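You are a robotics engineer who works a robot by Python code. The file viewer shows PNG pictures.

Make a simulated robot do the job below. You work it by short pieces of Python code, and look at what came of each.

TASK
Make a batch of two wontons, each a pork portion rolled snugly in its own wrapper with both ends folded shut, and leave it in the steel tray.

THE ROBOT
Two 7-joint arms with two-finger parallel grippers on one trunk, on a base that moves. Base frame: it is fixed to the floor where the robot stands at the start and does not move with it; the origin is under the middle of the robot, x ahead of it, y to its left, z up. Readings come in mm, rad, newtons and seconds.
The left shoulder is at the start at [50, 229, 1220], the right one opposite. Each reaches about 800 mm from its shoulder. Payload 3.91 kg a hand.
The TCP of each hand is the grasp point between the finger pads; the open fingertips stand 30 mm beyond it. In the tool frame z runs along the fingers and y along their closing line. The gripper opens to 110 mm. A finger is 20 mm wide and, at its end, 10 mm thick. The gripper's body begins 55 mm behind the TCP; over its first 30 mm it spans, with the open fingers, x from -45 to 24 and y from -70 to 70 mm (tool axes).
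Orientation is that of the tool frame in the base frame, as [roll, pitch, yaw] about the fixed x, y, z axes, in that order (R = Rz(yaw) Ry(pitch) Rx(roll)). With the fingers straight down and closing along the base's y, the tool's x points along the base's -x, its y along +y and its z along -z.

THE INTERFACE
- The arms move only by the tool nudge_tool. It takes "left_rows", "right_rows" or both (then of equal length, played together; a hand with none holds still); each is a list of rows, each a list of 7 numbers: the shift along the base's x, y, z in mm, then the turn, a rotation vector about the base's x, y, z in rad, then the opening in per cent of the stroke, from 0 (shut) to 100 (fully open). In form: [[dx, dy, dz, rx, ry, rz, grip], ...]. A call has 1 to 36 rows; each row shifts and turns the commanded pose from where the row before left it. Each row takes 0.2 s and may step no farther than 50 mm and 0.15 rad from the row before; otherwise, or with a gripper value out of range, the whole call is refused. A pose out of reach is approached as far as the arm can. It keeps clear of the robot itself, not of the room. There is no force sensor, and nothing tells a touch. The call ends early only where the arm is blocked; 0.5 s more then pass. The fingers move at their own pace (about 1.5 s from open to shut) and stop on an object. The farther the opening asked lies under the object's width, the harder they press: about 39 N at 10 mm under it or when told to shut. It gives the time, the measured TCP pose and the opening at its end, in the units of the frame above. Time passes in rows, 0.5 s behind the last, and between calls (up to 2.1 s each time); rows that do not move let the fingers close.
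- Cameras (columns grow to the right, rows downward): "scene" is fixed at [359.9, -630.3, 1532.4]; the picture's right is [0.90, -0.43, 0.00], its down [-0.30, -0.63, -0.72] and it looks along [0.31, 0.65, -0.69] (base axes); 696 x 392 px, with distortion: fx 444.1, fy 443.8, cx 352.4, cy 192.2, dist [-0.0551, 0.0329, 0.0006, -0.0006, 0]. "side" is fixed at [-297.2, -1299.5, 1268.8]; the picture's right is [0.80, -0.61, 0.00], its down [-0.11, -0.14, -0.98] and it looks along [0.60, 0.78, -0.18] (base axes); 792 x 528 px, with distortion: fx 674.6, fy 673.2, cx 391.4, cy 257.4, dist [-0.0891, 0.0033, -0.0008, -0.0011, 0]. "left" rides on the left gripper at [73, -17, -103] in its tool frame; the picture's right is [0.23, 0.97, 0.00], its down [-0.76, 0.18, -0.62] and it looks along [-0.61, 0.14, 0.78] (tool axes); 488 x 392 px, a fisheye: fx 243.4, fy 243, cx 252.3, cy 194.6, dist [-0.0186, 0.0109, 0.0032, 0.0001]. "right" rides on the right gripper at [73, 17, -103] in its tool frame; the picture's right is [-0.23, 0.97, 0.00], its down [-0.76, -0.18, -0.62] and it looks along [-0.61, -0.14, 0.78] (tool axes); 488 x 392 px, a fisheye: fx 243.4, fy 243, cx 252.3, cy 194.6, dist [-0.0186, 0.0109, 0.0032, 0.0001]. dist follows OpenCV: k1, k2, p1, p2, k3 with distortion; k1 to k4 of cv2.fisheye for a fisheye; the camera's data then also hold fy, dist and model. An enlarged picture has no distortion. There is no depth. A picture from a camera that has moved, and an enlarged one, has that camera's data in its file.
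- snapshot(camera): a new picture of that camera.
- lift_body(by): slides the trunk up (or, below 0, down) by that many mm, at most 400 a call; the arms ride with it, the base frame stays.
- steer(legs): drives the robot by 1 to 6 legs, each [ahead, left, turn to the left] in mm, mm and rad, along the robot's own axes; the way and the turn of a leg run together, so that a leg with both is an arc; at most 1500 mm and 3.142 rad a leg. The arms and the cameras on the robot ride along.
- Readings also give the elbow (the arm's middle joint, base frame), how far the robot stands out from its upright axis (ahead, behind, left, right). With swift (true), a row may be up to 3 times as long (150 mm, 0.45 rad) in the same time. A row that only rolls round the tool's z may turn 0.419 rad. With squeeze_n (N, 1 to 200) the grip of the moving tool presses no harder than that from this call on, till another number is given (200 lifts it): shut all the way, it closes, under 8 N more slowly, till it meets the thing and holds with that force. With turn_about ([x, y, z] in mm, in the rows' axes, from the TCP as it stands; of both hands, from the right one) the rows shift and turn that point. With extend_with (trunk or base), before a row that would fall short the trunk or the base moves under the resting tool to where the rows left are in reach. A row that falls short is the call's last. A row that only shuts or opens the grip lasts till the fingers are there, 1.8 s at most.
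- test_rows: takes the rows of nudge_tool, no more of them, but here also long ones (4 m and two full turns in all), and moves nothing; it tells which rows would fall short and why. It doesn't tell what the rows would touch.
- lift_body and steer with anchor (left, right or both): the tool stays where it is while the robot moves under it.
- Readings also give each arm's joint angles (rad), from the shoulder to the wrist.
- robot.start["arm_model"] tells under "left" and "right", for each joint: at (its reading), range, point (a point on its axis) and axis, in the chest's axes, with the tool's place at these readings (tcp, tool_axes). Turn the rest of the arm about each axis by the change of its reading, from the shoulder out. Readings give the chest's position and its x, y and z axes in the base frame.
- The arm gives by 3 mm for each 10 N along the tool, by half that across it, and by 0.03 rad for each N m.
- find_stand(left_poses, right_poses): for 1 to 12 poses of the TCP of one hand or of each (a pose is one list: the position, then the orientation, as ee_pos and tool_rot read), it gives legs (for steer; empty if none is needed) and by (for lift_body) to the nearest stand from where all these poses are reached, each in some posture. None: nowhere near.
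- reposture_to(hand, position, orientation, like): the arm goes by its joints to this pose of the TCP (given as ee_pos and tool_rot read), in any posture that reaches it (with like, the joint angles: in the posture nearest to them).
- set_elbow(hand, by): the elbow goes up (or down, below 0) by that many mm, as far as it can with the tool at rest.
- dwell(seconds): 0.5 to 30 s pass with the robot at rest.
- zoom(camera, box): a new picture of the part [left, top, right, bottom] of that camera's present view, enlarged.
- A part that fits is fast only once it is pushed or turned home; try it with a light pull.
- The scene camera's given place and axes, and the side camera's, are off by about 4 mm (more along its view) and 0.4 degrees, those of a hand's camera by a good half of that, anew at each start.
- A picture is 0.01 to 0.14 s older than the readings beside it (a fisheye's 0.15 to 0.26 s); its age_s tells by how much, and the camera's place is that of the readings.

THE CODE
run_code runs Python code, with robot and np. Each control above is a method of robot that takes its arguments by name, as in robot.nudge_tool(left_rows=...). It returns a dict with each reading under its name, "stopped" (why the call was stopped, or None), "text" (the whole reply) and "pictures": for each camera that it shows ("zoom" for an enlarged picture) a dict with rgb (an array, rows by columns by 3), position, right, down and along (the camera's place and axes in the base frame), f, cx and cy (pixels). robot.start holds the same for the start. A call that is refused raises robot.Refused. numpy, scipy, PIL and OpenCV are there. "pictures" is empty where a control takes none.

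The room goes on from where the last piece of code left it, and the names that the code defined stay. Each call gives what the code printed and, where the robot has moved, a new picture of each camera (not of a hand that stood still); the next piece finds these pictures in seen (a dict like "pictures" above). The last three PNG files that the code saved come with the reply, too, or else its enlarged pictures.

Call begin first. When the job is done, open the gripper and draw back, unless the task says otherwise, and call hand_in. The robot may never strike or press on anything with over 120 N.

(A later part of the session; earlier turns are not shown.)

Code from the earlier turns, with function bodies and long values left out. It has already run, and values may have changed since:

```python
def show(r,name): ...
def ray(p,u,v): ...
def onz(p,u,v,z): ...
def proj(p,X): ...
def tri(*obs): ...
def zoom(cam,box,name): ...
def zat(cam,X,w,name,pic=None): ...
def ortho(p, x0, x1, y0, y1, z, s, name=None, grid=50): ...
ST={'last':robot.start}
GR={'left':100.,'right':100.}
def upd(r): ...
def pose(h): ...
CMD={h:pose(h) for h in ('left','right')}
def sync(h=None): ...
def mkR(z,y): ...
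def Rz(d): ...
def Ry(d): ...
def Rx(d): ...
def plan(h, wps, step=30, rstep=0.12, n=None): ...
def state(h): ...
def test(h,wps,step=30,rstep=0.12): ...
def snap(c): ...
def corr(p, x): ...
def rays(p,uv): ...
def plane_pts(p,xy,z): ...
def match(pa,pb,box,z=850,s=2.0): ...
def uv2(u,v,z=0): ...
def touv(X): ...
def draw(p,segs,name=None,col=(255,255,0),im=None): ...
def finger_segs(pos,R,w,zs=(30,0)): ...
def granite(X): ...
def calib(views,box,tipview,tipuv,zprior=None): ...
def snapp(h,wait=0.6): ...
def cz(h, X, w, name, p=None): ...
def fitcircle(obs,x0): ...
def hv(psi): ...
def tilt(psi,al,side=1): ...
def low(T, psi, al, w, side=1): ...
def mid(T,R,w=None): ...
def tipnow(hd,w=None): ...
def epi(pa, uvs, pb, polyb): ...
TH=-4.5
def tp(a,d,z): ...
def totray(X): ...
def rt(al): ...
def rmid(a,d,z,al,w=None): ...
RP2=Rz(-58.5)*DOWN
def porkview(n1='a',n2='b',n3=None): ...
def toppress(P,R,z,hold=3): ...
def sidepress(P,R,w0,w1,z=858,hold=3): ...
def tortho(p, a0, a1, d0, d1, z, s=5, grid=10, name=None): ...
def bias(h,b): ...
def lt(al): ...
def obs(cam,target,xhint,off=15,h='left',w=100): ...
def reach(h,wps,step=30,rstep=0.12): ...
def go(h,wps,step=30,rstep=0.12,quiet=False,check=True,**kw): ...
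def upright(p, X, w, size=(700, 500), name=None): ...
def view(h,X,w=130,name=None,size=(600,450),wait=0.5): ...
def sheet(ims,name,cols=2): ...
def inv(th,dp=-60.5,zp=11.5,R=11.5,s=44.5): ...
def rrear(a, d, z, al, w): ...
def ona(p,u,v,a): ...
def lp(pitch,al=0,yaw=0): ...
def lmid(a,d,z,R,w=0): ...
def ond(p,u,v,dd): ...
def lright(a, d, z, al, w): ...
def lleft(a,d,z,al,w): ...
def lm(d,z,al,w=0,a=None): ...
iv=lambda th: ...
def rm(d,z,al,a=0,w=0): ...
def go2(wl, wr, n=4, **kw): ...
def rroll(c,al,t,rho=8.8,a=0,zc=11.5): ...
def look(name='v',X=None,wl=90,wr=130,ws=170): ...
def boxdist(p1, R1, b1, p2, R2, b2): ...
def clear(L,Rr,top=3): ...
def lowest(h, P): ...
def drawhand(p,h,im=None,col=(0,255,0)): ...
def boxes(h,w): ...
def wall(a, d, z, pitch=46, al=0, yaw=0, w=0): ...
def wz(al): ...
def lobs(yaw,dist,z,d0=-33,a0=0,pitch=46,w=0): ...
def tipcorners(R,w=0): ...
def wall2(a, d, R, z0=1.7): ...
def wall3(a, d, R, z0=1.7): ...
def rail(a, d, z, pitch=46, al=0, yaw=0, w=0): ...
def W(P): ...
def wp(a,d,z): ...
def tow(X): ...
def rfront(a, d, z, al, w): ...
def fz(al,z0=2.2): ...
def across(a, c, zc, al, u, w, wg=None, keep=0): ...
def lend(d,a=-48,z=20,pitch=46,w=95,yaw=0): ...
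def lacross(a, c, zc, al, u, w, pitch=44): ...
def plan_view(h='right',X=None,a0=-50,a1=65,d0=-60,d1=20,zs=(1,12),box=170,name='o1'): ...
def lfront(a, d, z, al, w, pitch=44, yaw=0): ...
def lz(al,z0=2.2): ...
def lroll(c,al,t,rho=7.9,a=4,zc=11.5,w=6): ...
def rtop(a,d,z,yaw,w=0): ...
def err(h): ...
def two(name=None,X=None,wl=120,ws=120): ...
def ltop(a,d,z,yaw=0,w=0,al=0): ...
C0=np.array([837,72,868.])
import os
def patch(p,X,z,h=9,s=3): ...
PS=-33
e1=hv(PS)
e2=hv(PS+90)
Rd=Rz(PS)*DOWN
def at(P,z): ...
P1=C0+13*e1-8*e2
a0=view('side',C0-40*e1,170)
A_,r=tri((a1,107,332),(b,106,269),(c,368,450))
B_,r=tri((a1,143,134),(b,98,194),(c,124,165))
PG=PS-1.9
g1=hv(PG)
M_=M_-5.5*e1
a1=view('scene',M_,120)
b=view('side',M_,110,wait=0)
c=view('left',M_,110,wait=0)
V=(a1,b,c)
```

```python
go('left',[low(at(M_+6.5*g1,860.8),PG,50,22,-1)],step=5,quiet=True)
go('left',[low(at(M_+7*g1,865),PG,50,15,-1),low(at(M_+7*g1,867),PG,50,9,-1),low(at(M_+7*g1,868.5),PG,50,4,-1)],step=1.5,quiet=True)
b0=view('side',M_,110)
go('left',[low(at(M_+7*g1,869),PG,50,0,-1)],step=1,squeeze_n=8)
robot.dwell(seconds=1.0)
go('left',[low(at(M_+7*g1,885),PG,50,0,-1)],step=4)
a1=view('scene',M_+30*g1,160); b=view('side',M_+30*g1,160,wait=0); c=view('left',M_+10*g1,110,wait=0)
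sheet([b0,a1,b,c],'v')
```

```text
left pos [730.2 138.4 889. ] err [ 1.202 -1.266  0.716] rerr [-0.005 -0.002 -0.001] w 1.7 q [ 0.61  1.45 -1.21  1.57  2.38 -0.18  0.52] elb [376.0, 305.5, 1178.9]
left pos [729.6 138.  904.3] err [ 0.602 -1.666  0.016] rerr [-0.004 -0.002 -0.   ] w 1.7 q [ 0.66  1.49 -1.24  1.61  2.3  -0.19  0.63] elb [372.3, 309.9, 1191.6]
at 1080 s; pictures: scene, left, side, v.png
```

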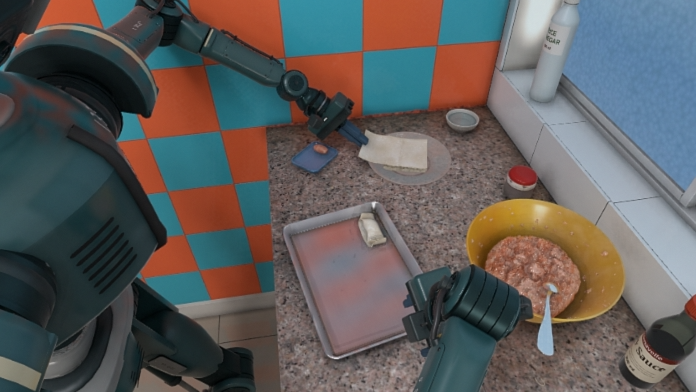

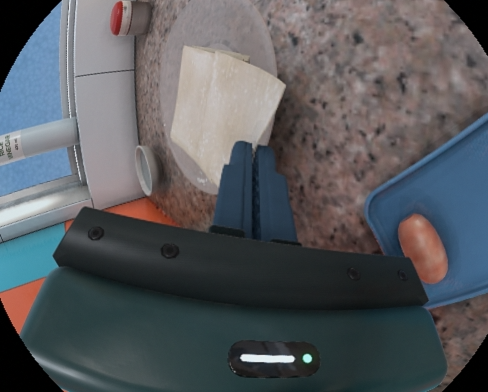

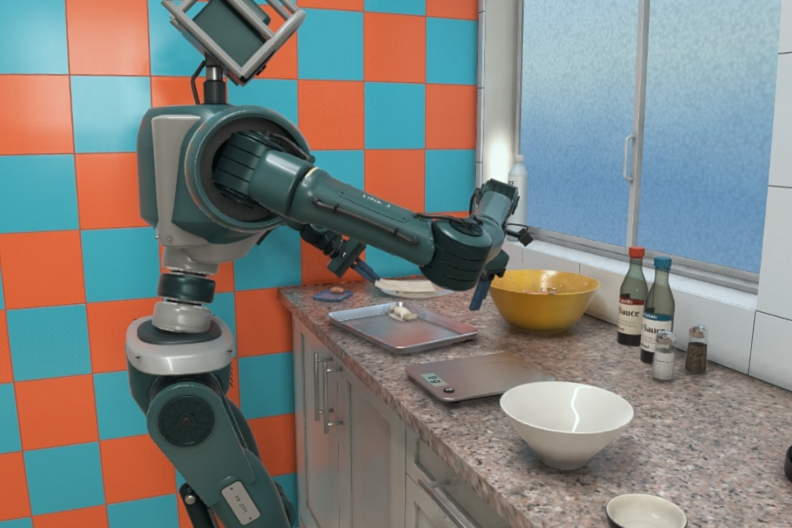

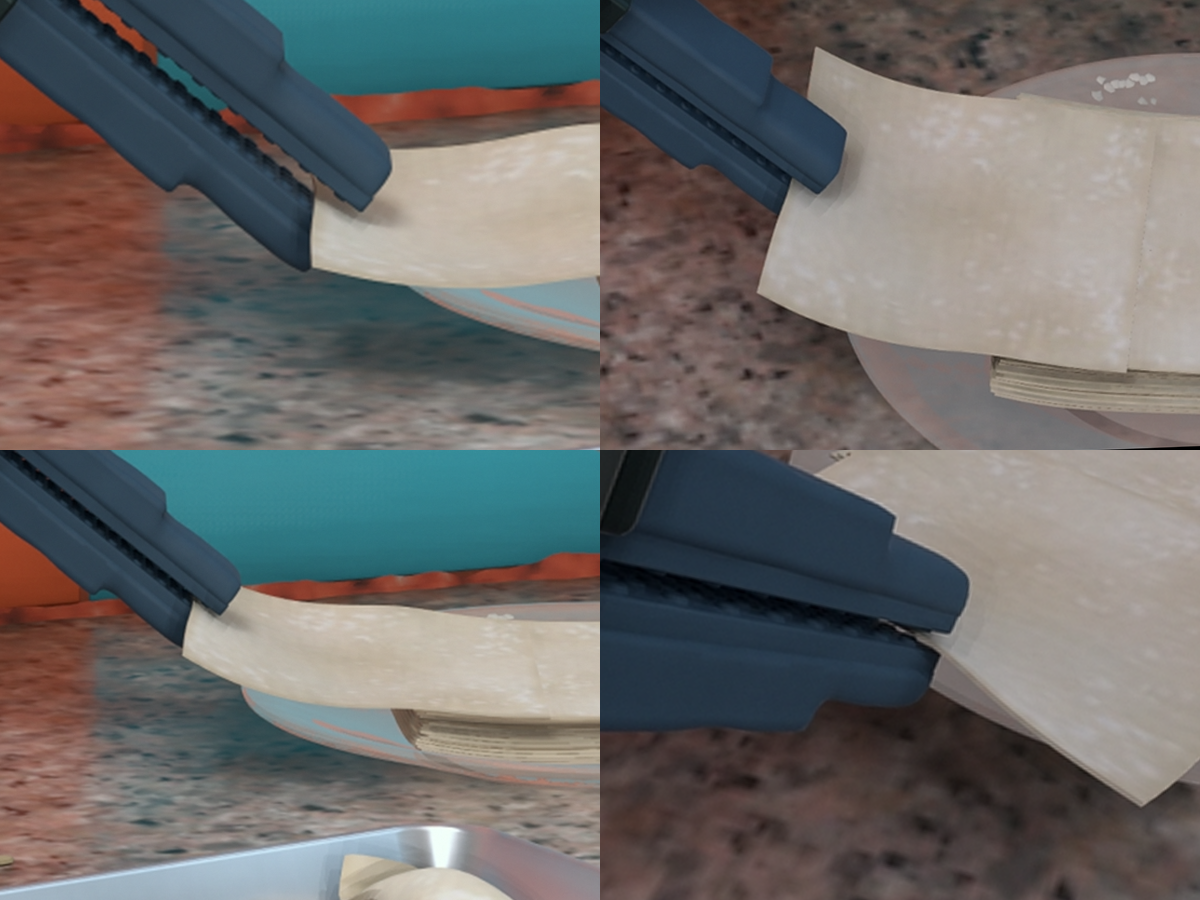

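```python
go('left',[low(at(M_+15*g1,915),PG,42,0,-1),low(at(M_+35*g1,950),PG,30,0,-1),low(at(M_+45*g1,990),PG,20,0,-1)],step=10,rstep=0.06)
go('left',[low(tp(0,-50,135),TH-90,20,0,-1)],step=15,rstep=0.07)
robot.dwell(seconds=1)
X=tp(0,-60,80)
a1=view('scene',X,220); b=view('side',X,220,wait=0)
sheet([a1,b],'v'); V=(a1,b)
print(lowest('left',low(tp(0,2,9),TH-90,42,0,-1)))
```

```text
left pos [ 770.8  109.2 1016.9] err [ 0.203 -1.446 -1.291] rerr [-0.011  0.001  0.001] w 1.7 q [ 1.19  1.25 -1.16  1.47  1.5  -1.26  1.44] elb [440.8, 267.2, 1187.0]
left pos [ 576.3 -229.2 1013.6] err [ 1.418 -1.583 -1.591] rerr [-0.     0.003  0.008] w 1.7 q [ 1.26  0.69 -1.3   1.95  1.43 -1.38  1.42] elb [538.1, 130.8, 1152.6]
[('tipA', [9.5, 9.4, 2.3]), ('tipB', [9.5, 2.0, 9.0]), ('fA', [11.0, 26.5, 13.8]), ('fB', [11.0, 15.4, 23.9]), ('body', [25.0, 98.3, 36.7]), ('box', [46.0, 72.9, 60.9]), ('back', [42.0, 121.5, 79.0]), ('cam', [-58.0, 86.9, 104.8])]
at 1092 s; pictures: scene, left, side, v.png
```

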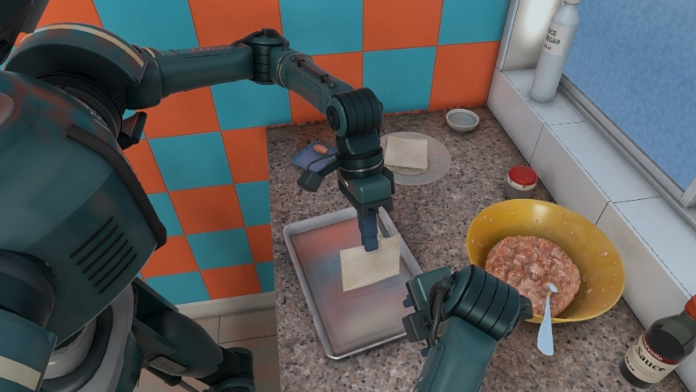

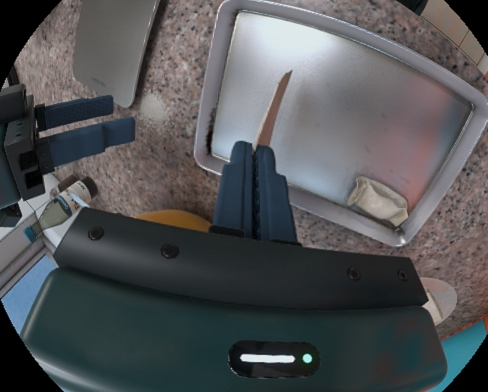

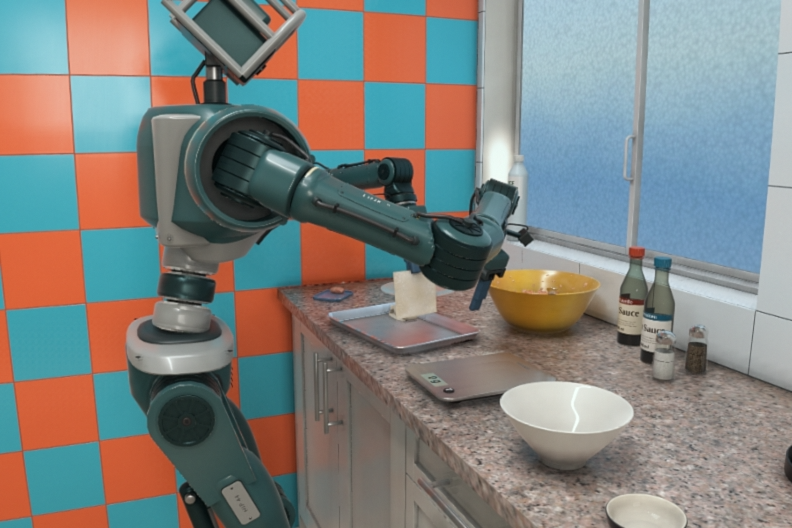

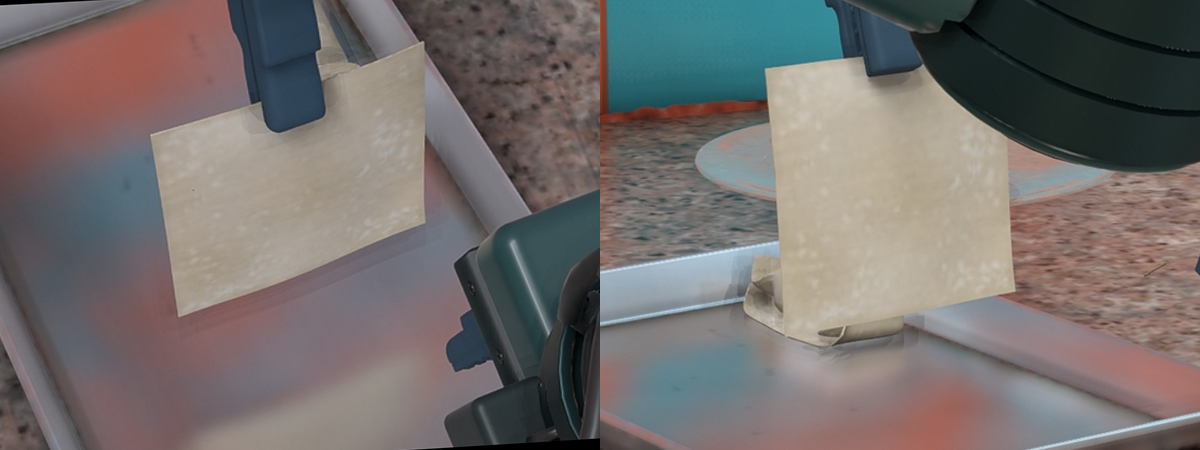

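```python
go('left',[low(tp(0,-62,95),TH-90,24,0,-1),low(tp(0,-45,76),TH-90,30,0,-1),low(tp(0,-25,54),TH-90,36,0,-1),low(tp(0,-8,30),TH-90,42,0,-1),low(tp(0,2,11),TH-90,45,0,-1)],step=7,rstep=0.05)
b=view('side',tp(0,-40,10),170)
go('left',[low(tp(0,2,11),TH-90,45,5,-1),low(tp(0,2,11),TH-90,45,12,-1)],step=3,squeeze_n=200,quiet=True)
go('left',[low(tp(0,16,10),TH-90,45,12,-1)],step=3,quiet=True)
go('left',[low(tp(0,25,40),TH-90,45,12,-1)],step=8,quiet=True)
c=view('side',tp(0,-40,10),170)
z=cz('scene',tp(0,-40,0),130,'zs'); os.remove('zs.png')
sheet([b,c],'v'); tortho(z,-70,70,-110,30,1,name='o1');
```

```text
left pos [ 582.2 -164.9  884.7] err [ 2.379 -0.042  0.487] rerr [ 0.     0.004 -0.003] w 1.7 q [ 0.78  0.99 -1.25  1.86  1.63 -0.71  0.74] elb [451.8, 224.3, 1095.2]
at 1102 s; pictures: scene, left, side, v.png, o1.png
```

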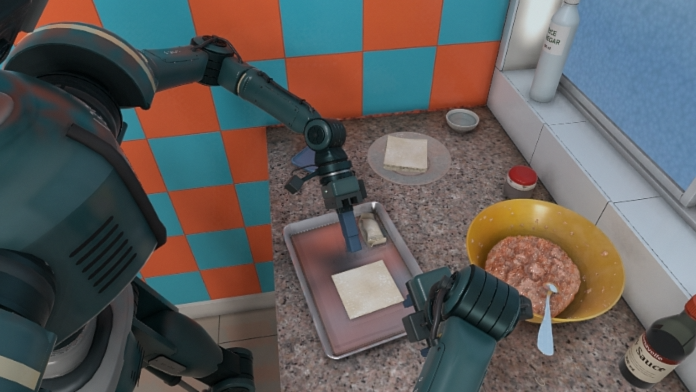

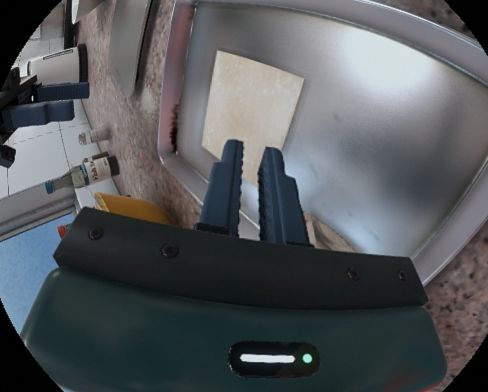

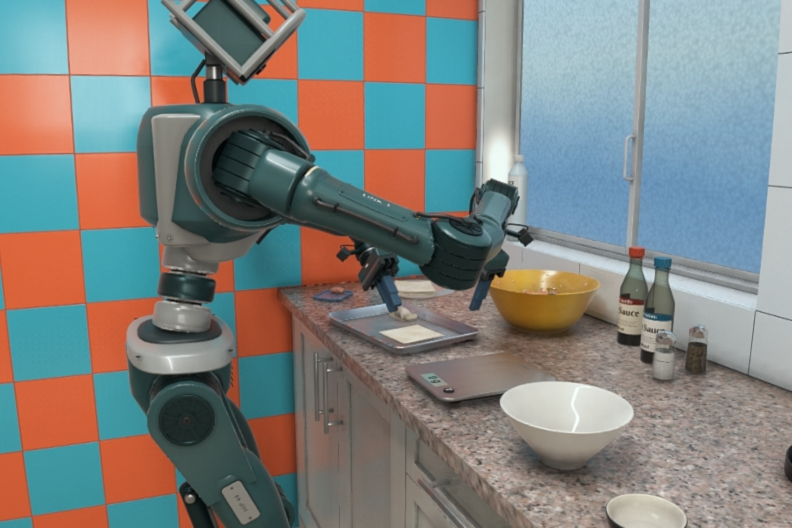

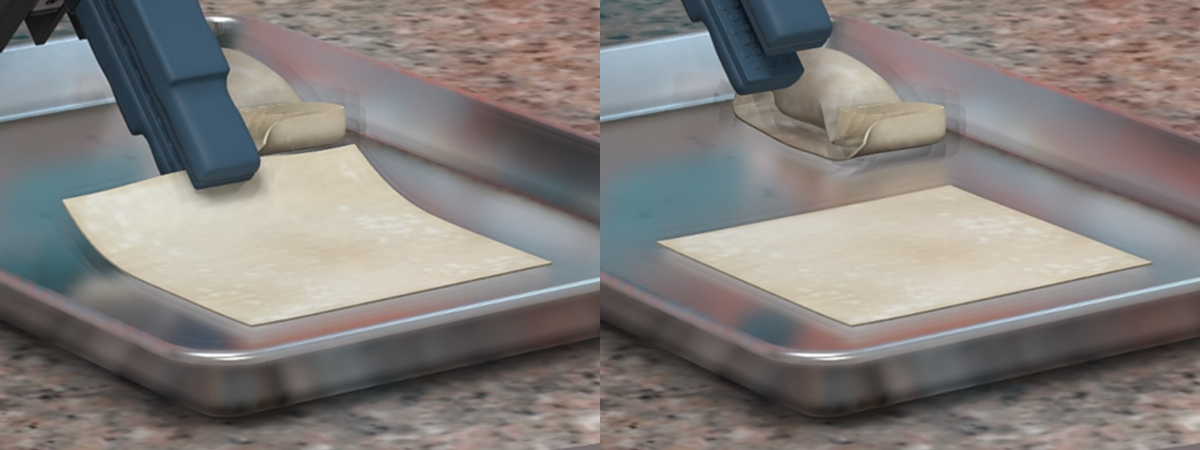

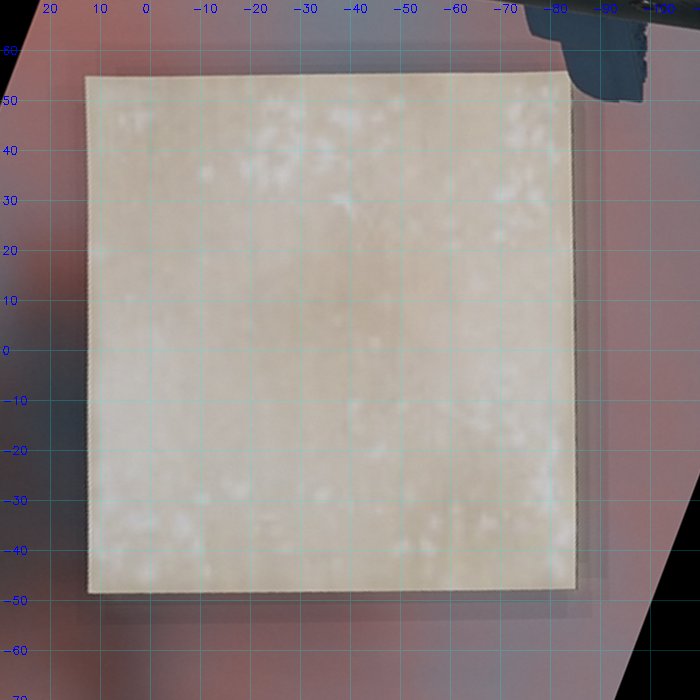

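```python
print(RP2.apply(np.eye(3)).round(2))
X1=tp(62,88,10)
go('left',[lmid(30,88,70,lp(10),100)])
w1=view('left',X1,110); w2=view('scene',X1,110,wait=0)
zw=cz('left',X1,170,'zw'); os.remove('zw.png')
XP=np.array([662,186,861.5])
go('left',[mid(XP+[0,0,60],RP2,80)])
zp=cz('left',XP,110,'zp'); os.remove('zp.png')
p1=view('left',XP,70,wait=0); p2=view('scene',XP,70,wait=0); p3=view('side',XP,70,wait=0)
sheet([w1,w2,p1,p2,p3],'v',3); V=(p1,p2,p3)
ortho(zp,625,700,150,225,861.5,8,name='o1',grid=10); tortho(zw,25,100,35,140,10,s=7,name='o2');
```

```text
[[-0.52  0.85  0.  ]
 [ 0.85  0.52  0.  ]
 [ 0.    0.   -1.  ]]
left pos [ 610.9 -102.6  952.3] err [ 1.281 -0.384  0.756] rerr [-0.004  0.002  0.003] w 100.1 q [ 1.18  0.91 -1.39  2.04  1.14 -1.51  1.32] elb [507.1, 191.9, 1147.9]
left pos [662.3 186.1 952. ] err [0.3 0.1 0.5] rerr [-0.003  0.003  0.   ] w 80.0 q [ 1.11  1.45 -1.31  1.64  1.5  -1.38 -0.55] elb [392.5, 300.2, 1204.6]
at 1108 s; pictures: scene, left, side, v.png, o1.png, o2.png
```

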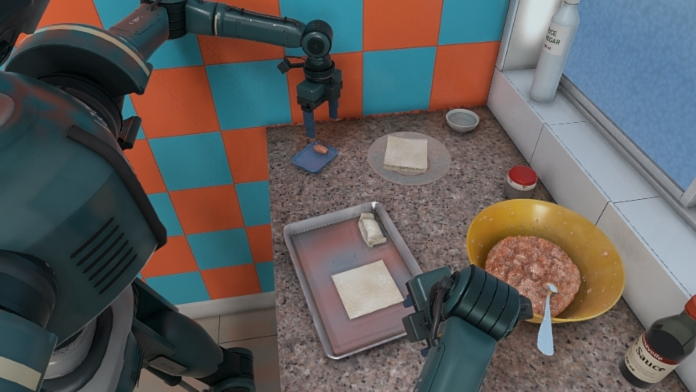

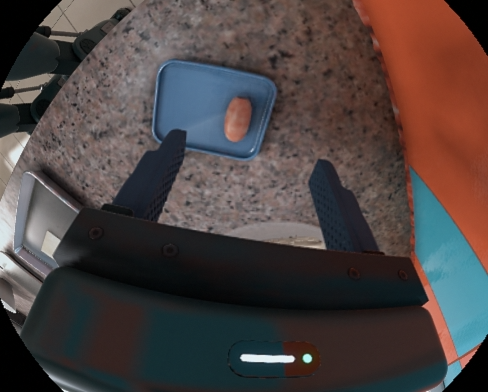

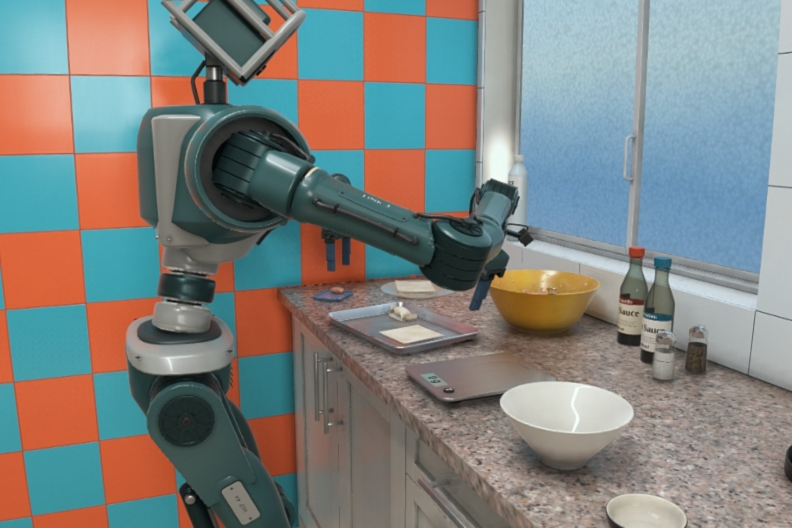

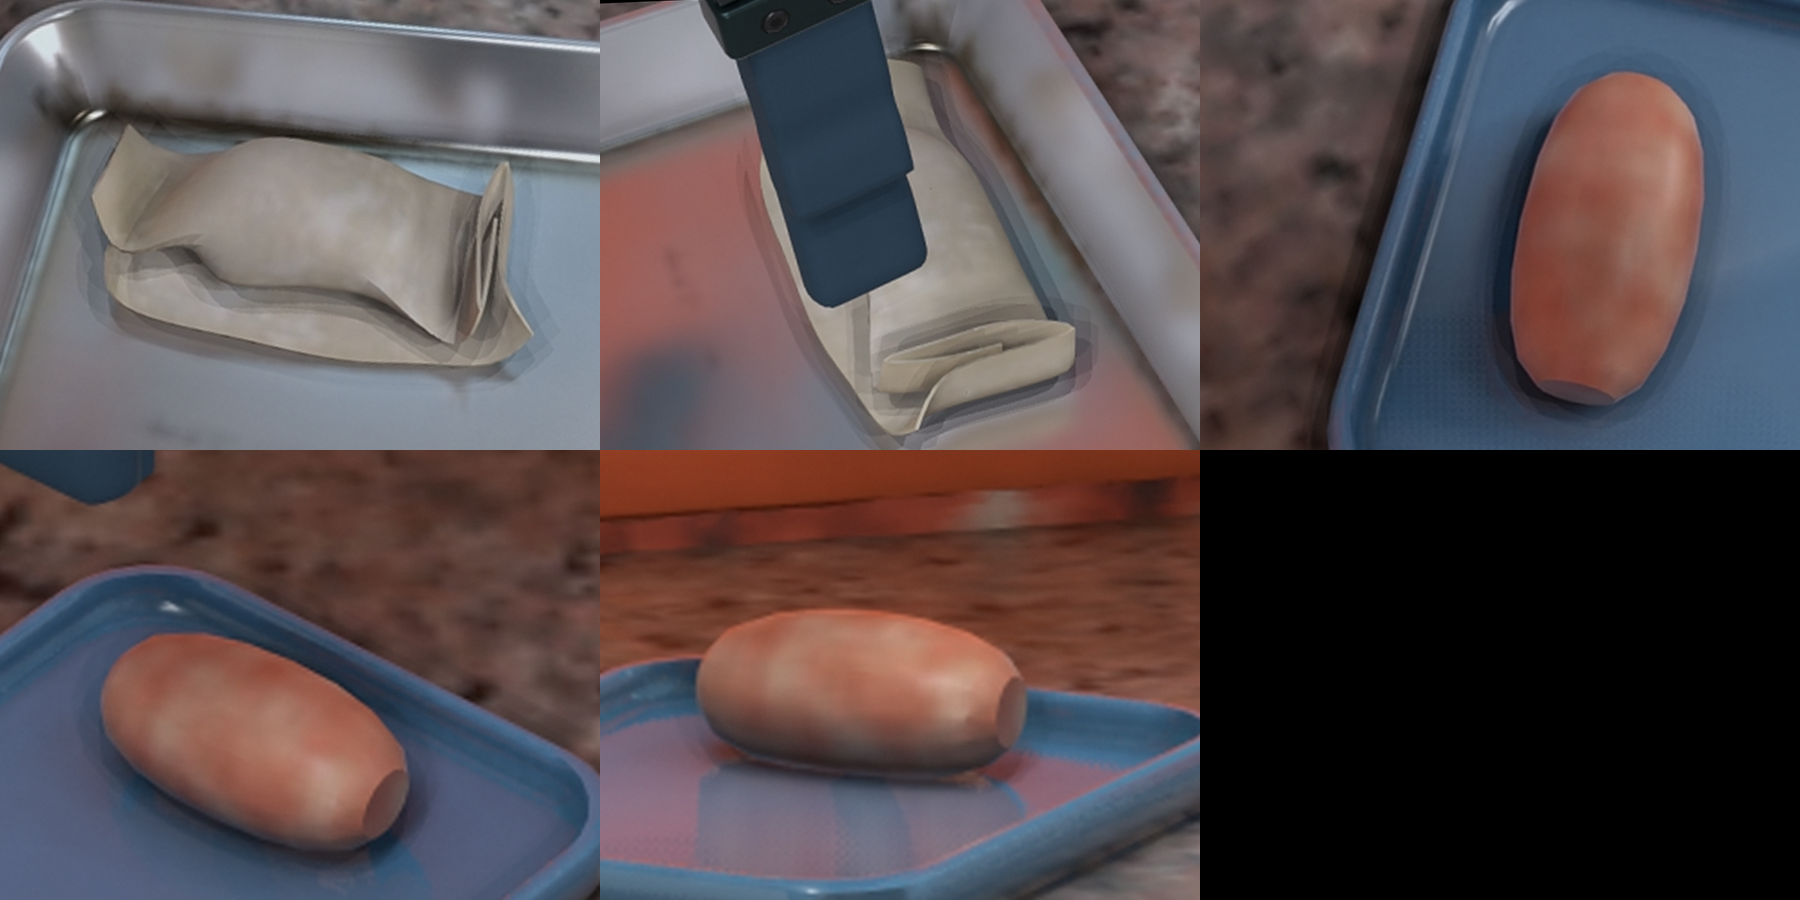

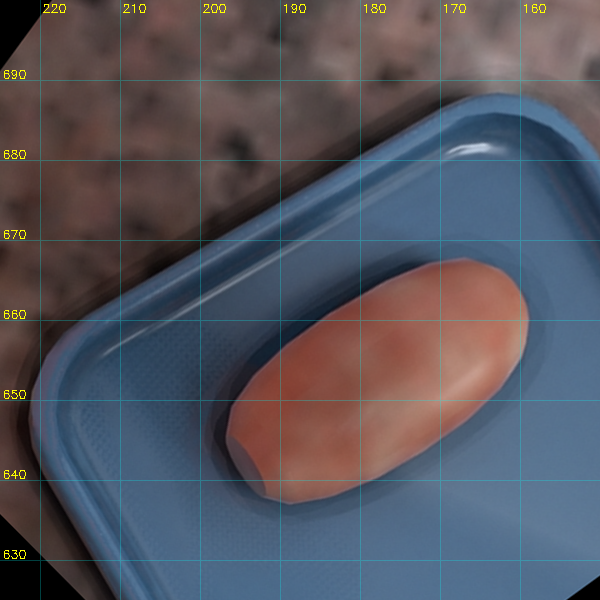

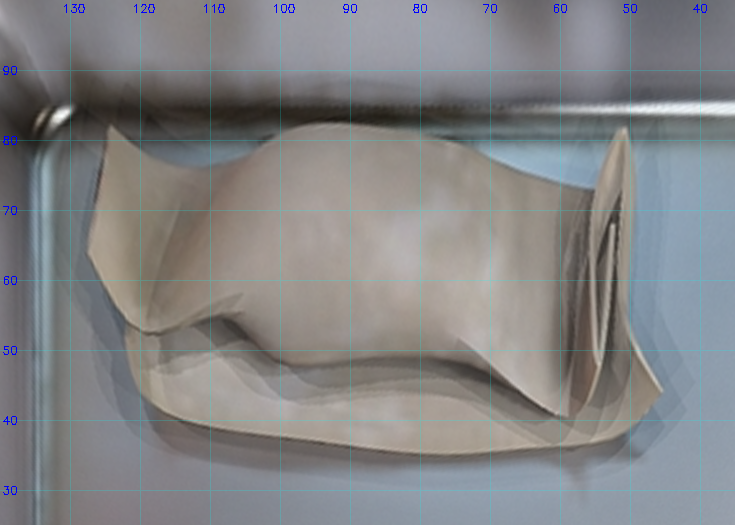

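```python
p1,p2,p3=V
XP,r=tri((p1,408,238),(p2,254,292),(p3,262,240)); print(XP,r)
DC=-36.2; AE=55.3; AC=AE-30.5
def lipP(al,w,side=1,dz=0,a=AC-1.5):
    s,c=np.sin(np.radians(al)),np.cos(np.radians(al))
    return low(tp(a-10+10*c,DC,1.0+max(0,9*s)+dz),TH,al,w,side)
for side in (1,-1):
    wps=[lipP(0,40,side,60),lipP(-2.5,37,side),lipP(20,31,side),lipP(42,31,side),lipP(42,3,side)]
    print(side,reach('left',wps),lowest('left',wps[-1]),clear(wps[1],(CMD['right'][0],CMD['right'][1],60)))
```

```text
[652.265 177.857 861.49 ] [0.5, 1.4, 1.2]
1 (True, 'every row is in reach') [('tipA', [23.0, -45.7, 9.0]), ('tipB', [13.3, -45.7, 0.3]), ('fA', [9.6, -47.2, 23.9]), ('fB', [-3.8, -47.2, 11.8]), ('body', [-74.4, -61.2, 35.7]), ('box', [-49.1, -82.2, 59.9]), ('back', [-97.7, -78.2, 78.0]), ('cam', [-88.3, 21.8, 81.1])] [(71.5, 'box', 'tipB'), (75.5, 'back', 'tipB'), (75.5, 'box', 'fB')]
-1 (True, 'every row is in reach') [('tipA', [13.3, -26.7, 0.3]), ('tipB', [23.0, -26.7, 9.0]), ('fA', [-3.8, -25.2, 11.8]), ('fB', [9.6, -25.2, 23.9]), ('body', [-74.4, -11.2, 35.7]), ('box', [-49.1, 9.8, 59.9]), ('back', [-97.7, 5.8, 78.0]), ('cam', [-63.1, -94.2, 103.8])] [(25.5, 'cam', 'tipB'), (29.5, 'cam', 'fB'), (67.6, 'cam', 'body')]
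at 1108 s; pictures: scene, side
```

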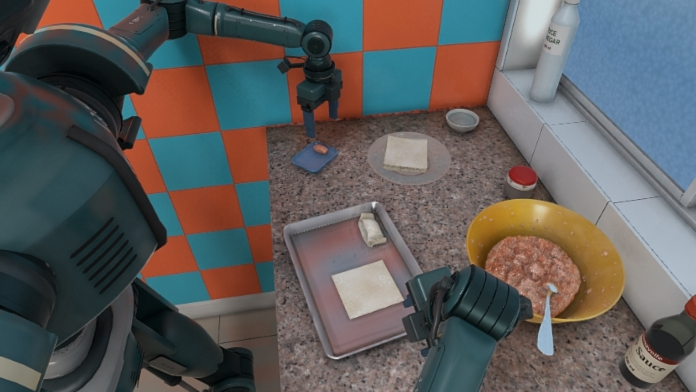

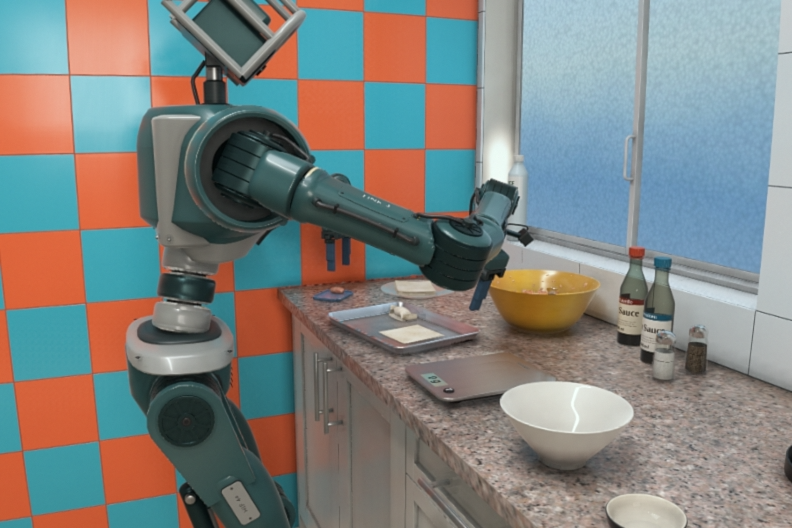

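```python
go('left',[lipP(0,40,1,70)],quiet=True)
go('left',[lipP(-2,40,1,8)],step=15,quiet=True)
go('left',[lipP(-2,40,1,-0.2)],step=2)
print([totray(t) for t in tipnow('left')])
XL=tp(38,DC,8)
s0=view('side',XL,110); l0=view('left',XL,90,wait=0)
go('left',[lipP(-2,35.5,1,-0.2)],step=1,quiet=True)
go('left',[lipP(-2,30.5,1,-0.2)],step=1)
s1=view('side',XL,110); l1=view('left',XL,90,wait=0)
sheet([s0,l0,s1,l1],'v')
```

```text
left pos [ 621.9 -227.5  882. ] err [ 2.548  0.066 -0.084] rerr [0.001 0.001 0.002] w 39.9 q [ 1.19  0.44 -1.51  1.51  1.26 -1.46 -0.3 ] elb [547.5, 56.7, 1113.8]
[array([ 25.859, -35.941,   0.729]), array([ 65.734, -35.87 ,  -0.691])]
left pos [ 616.4 -228.1  882.1] err [ 1.781 -0.906 -0.15 ] rerr [0.001 0.001 0.002] w 30.0 q [ 1.19  0.45 -1.51  1.53  1.26 -1.47 -0.28] elb [546.5, 58.8, 1111.8]
at 1117 s; pictures: scene, left, side, v.png
```

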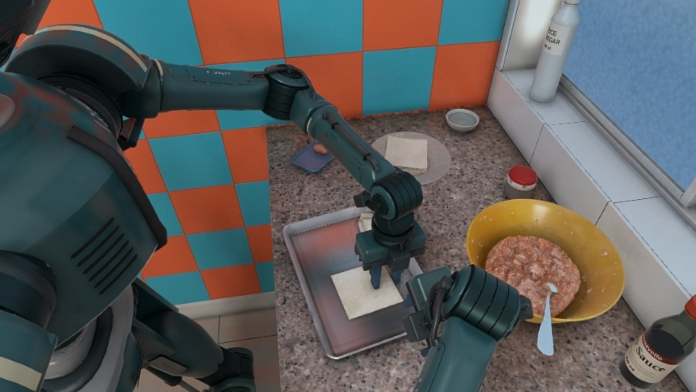

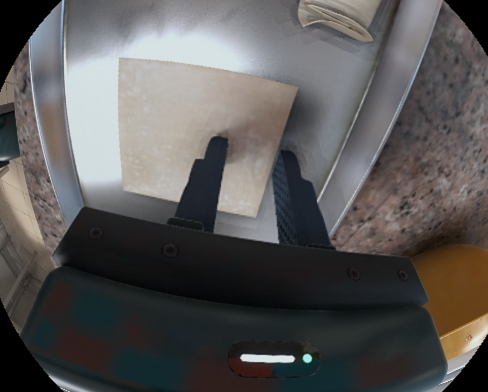

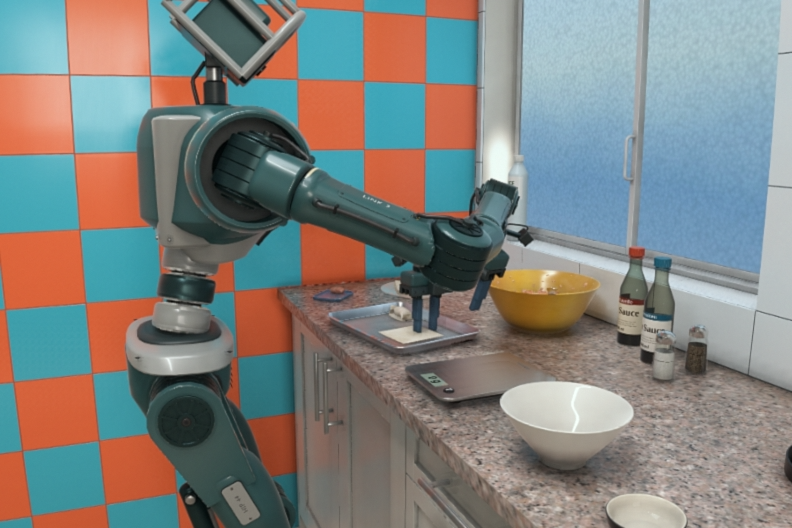

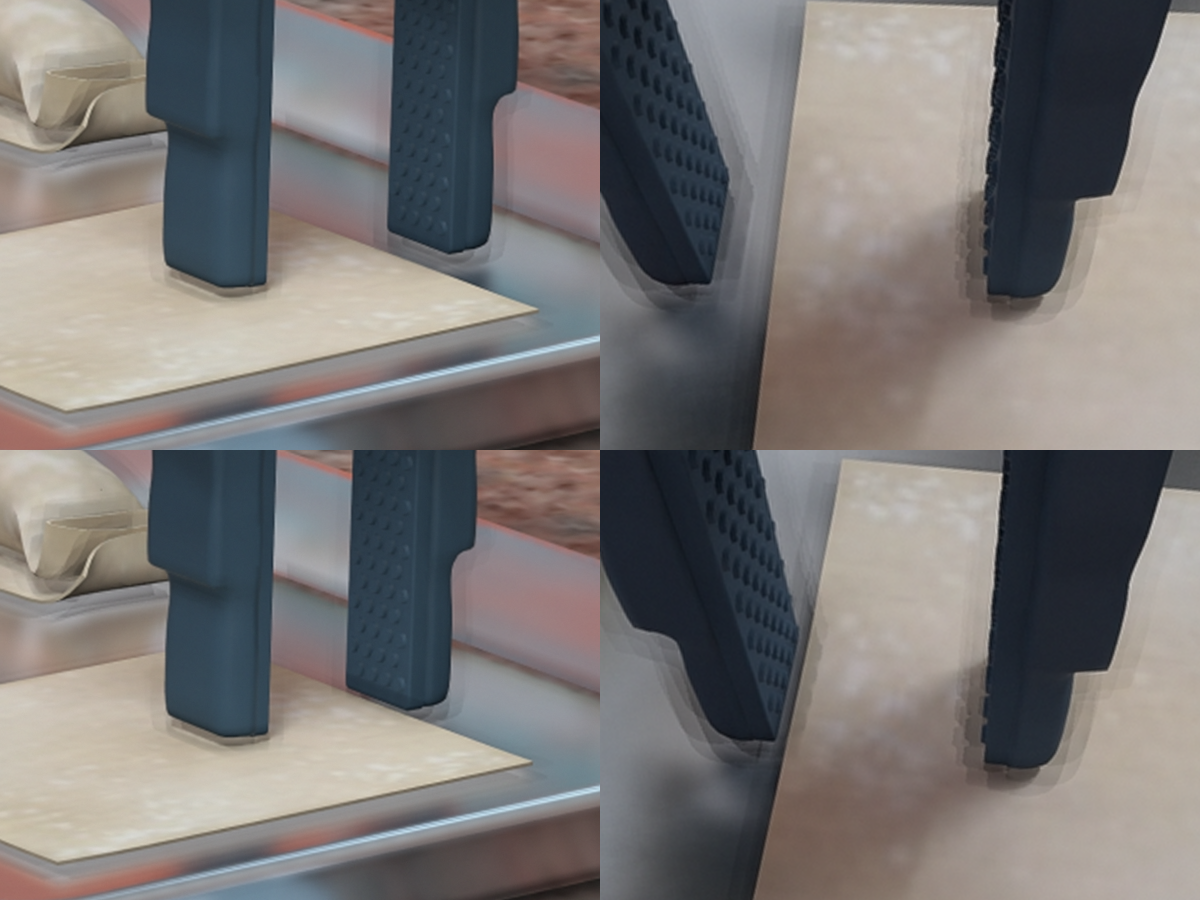

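```python
AC=23.7; A0=AC-1.5-1.6
go('left',[lipP(-2,35,1,2.5,a=AC)],step=1.5,quiet=True)
go('left',[lipP(-1,37,1,2.5,a=A0)],step=1.5,quiet=True)
go('left',[lipP(-1,37,1,-1.4,a=A0)],step=1.5)
print([totray(t) for t in tipnow('left')])
s0=view('side',XL,110); l0=view('left',XL,90,wait=0)
go('left',[lipP(-1,30.5,1,-1.4,a=A0)],step=1)
print([totray(t) for t in tipnow('left')])
s1=view('side',XL,110); l1=view('left',XL,90,wait=0)
sheet([s0,l0,s1,l1],'v')
```

```text
left pos [ 617.9 -228.8  883.2] err [ 3.243 -1.603  1.927] rerr [ 0.005 -0.     0.001] w 37.2 q [ 1.19  0.45 -1.51  1.54  1.24 -1.46 -0.27] elb [543.0, 57.7, 1109.7]
[array([ 23.853, -37.41 ,   1.532]), array([ 61.047, -37.379,   0.878])]
left pos [ 613.3 -228.5  882.6] err [ 1.883 -1.558  1.271] rerr [ 0.005 -0.     0.001] w 29.9 q [ 1.18  0.45 -1.51  1.55  1.24 -1.46 -0.26] elb [545.8, 62.2, 1113.9]
[array([ 22.893, -37.468,   0.868]), array([ 52.789, -37.444,   0.342])]
at 1122 s; pictures: scene, side, v.png
```

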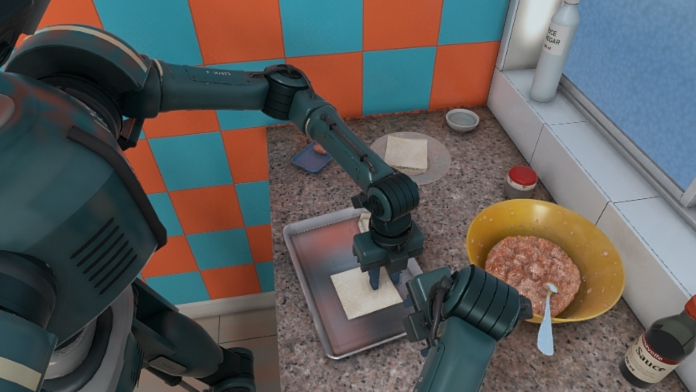

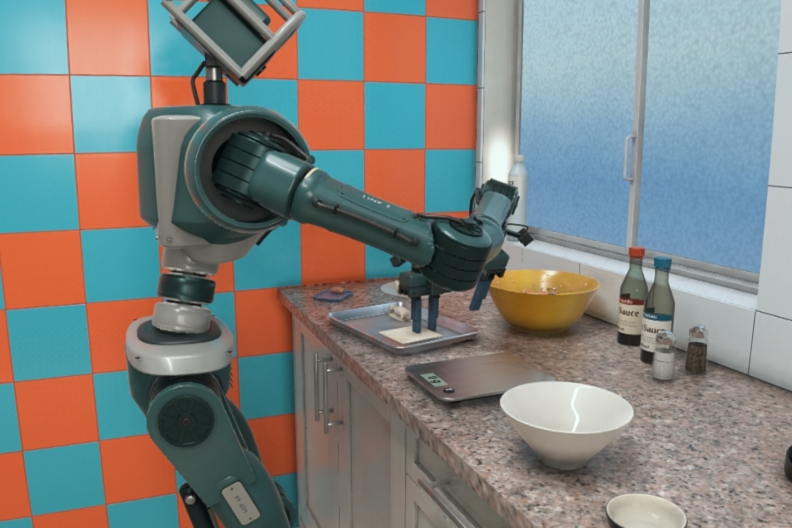

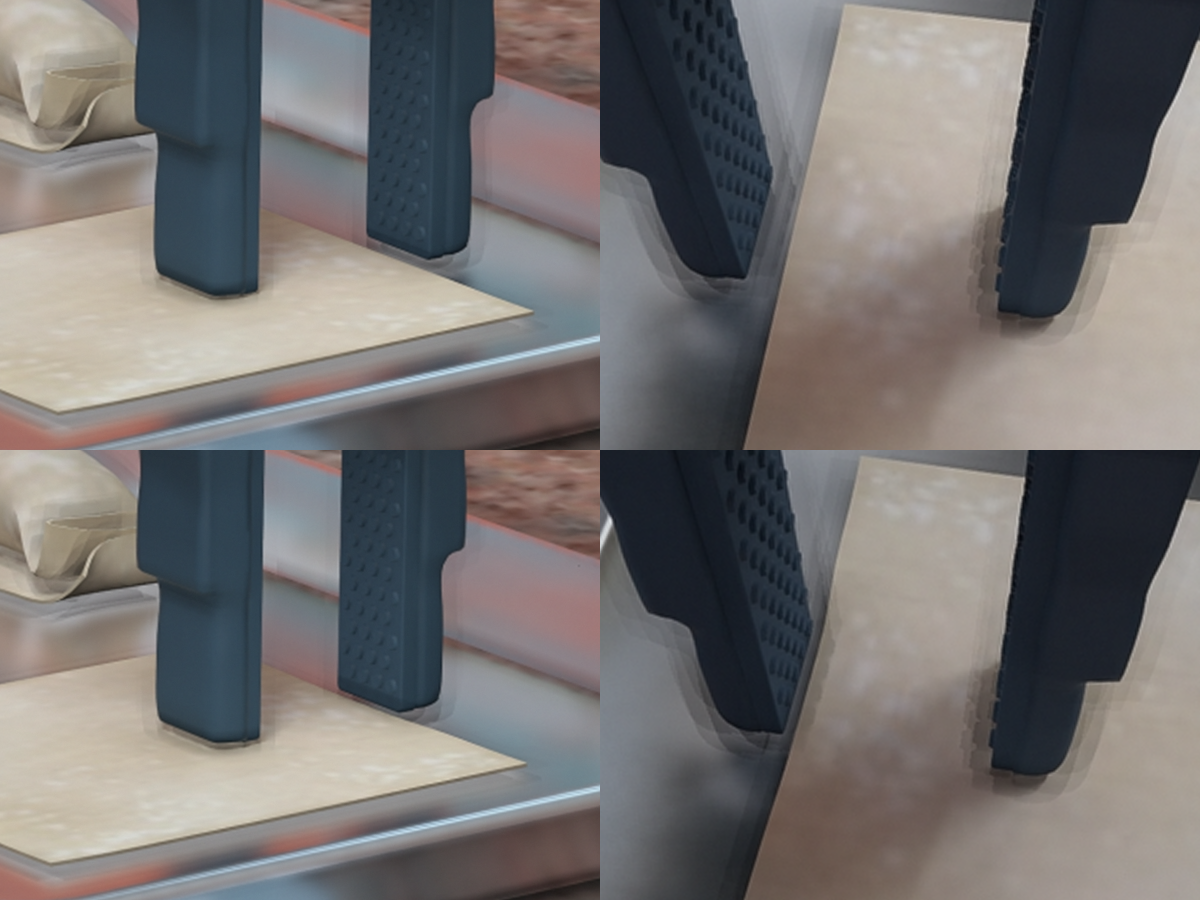

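```python
AC=22.5; A0=AC-1.5-1.8
go('left',[lipP(-1,36,1,1.5,a=A0)],step=1.5,quiet=True)
ims=[]
for dz in (-0.4,-1.4,-2.4):
    go('left',[lipP(-0.5,36,1,dz,a=A0)],step=1.0,quiet=True)
    print(dz,[totray(t) for t in tipnow('left')])
    ims.append(view('side',tp(35,DC-10,2),62,size=(600,300)))
go('left',[lipP(-0.5,30.5,1,-2.4,a=A0)],step=1)
print([totray(t) for t in tipnow('left')])
ims.append(view('side',tp(35,DC-10,2),62,size=(600,300)))
sheet(ims,'v'); 
s1=view('side',XL,110,wait=0); l1=view('left',XL,90,wait=0); sheet([s1,l1],'o1')
```

```text
-0.4 [array([ 20.271, -36.207,   3.174]), array([ 56.269, -36.108,   2.829])]
-1.4 [array([ 21.871, -36.756,   0.675]), array([ 57.969, -36.584,   0.328])]
-2.4 [array([ 21.979, -36.855,   0.674]), array([ 57.877, -36.684,   0.329])]
left pos [ 611.7 -226.8  884.4] err [1.936 0.012 3.934] rerr [0.001 0.001 0.005] w 29.9 q [ 1.18  0.46 -1.51  1.57  1.23 -1.46 -0.25] elb [545.9, 63.1, 1112.7]
[array([ 21.403, -36.079,   2.545]), array([ 51.302, -35.937,   2.258])]
at 1128 s; pictures: scene, side, v.png, o1.png
```

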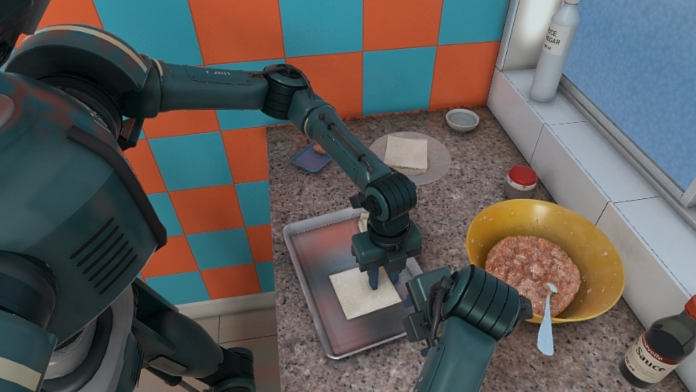

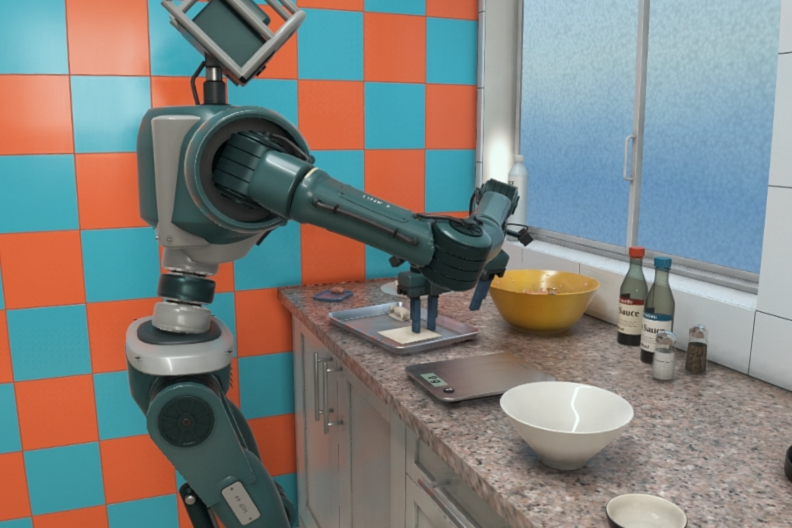

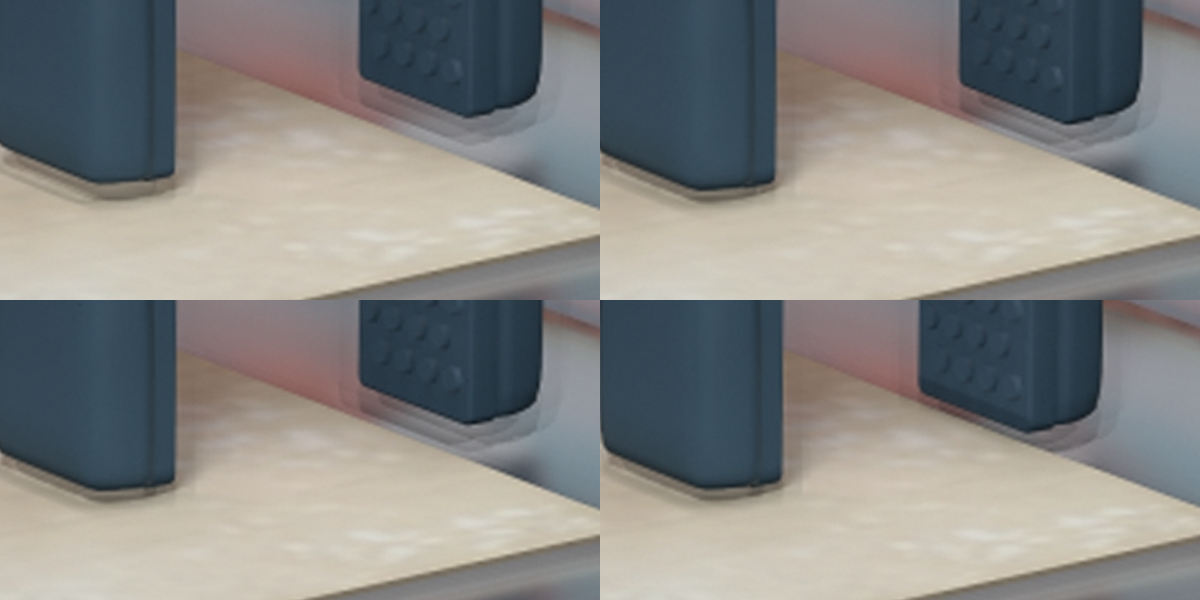

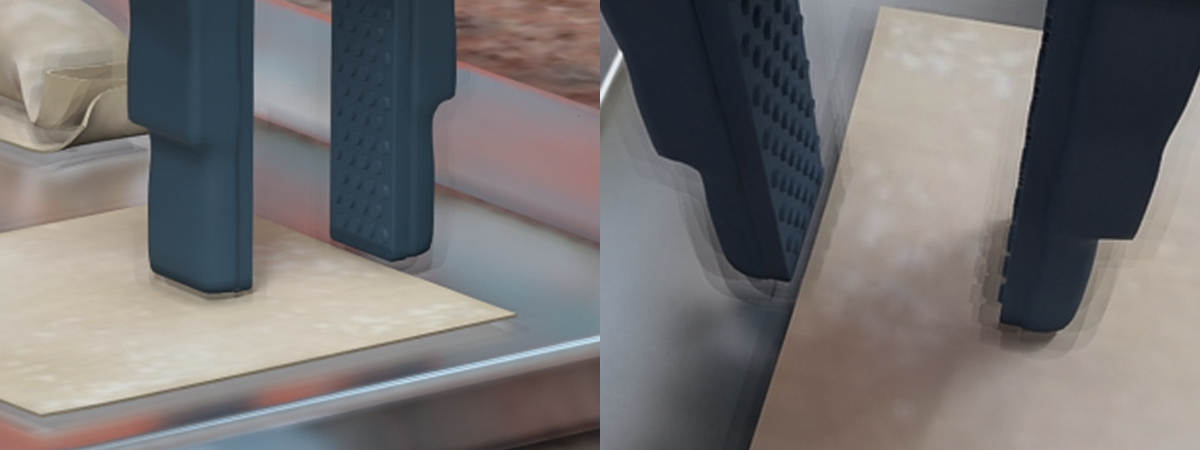

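```python
ims=[]
for al,dz in ((6,-1.8),(14,-1.5)):
    go('left',[lipP(al,30.5,1,dz,a=A0)],step=1.5,rstep=0.02)
    ims+= [view('side',XL,110),view('left',XL,90,wait=0)]
sheet(ims,'v')
```

```text
left pos [ 608.5 -225.9  885. ] err [2.26  0.634 1.43 ] rerr [0.002 0.004 0.006] w 30.1 q [ 1.2   0.48 -1.56  1.66  1.12 -1.43 -0.14] elb [547.7, 67.7, 1118.1]
left pos [ 602.7 -226.7  889. ] err [ 1.179 -0.537  2.525] rerr [ 0.001 -0.     0.003] w 29.8 q [ 1.19  0.5  -1.6   1.78  0.96 -1.43 -0.02] elb [541.4, 73.1, 1119.0]
at 1132 s; pictures: scene, left, side, v.png
```

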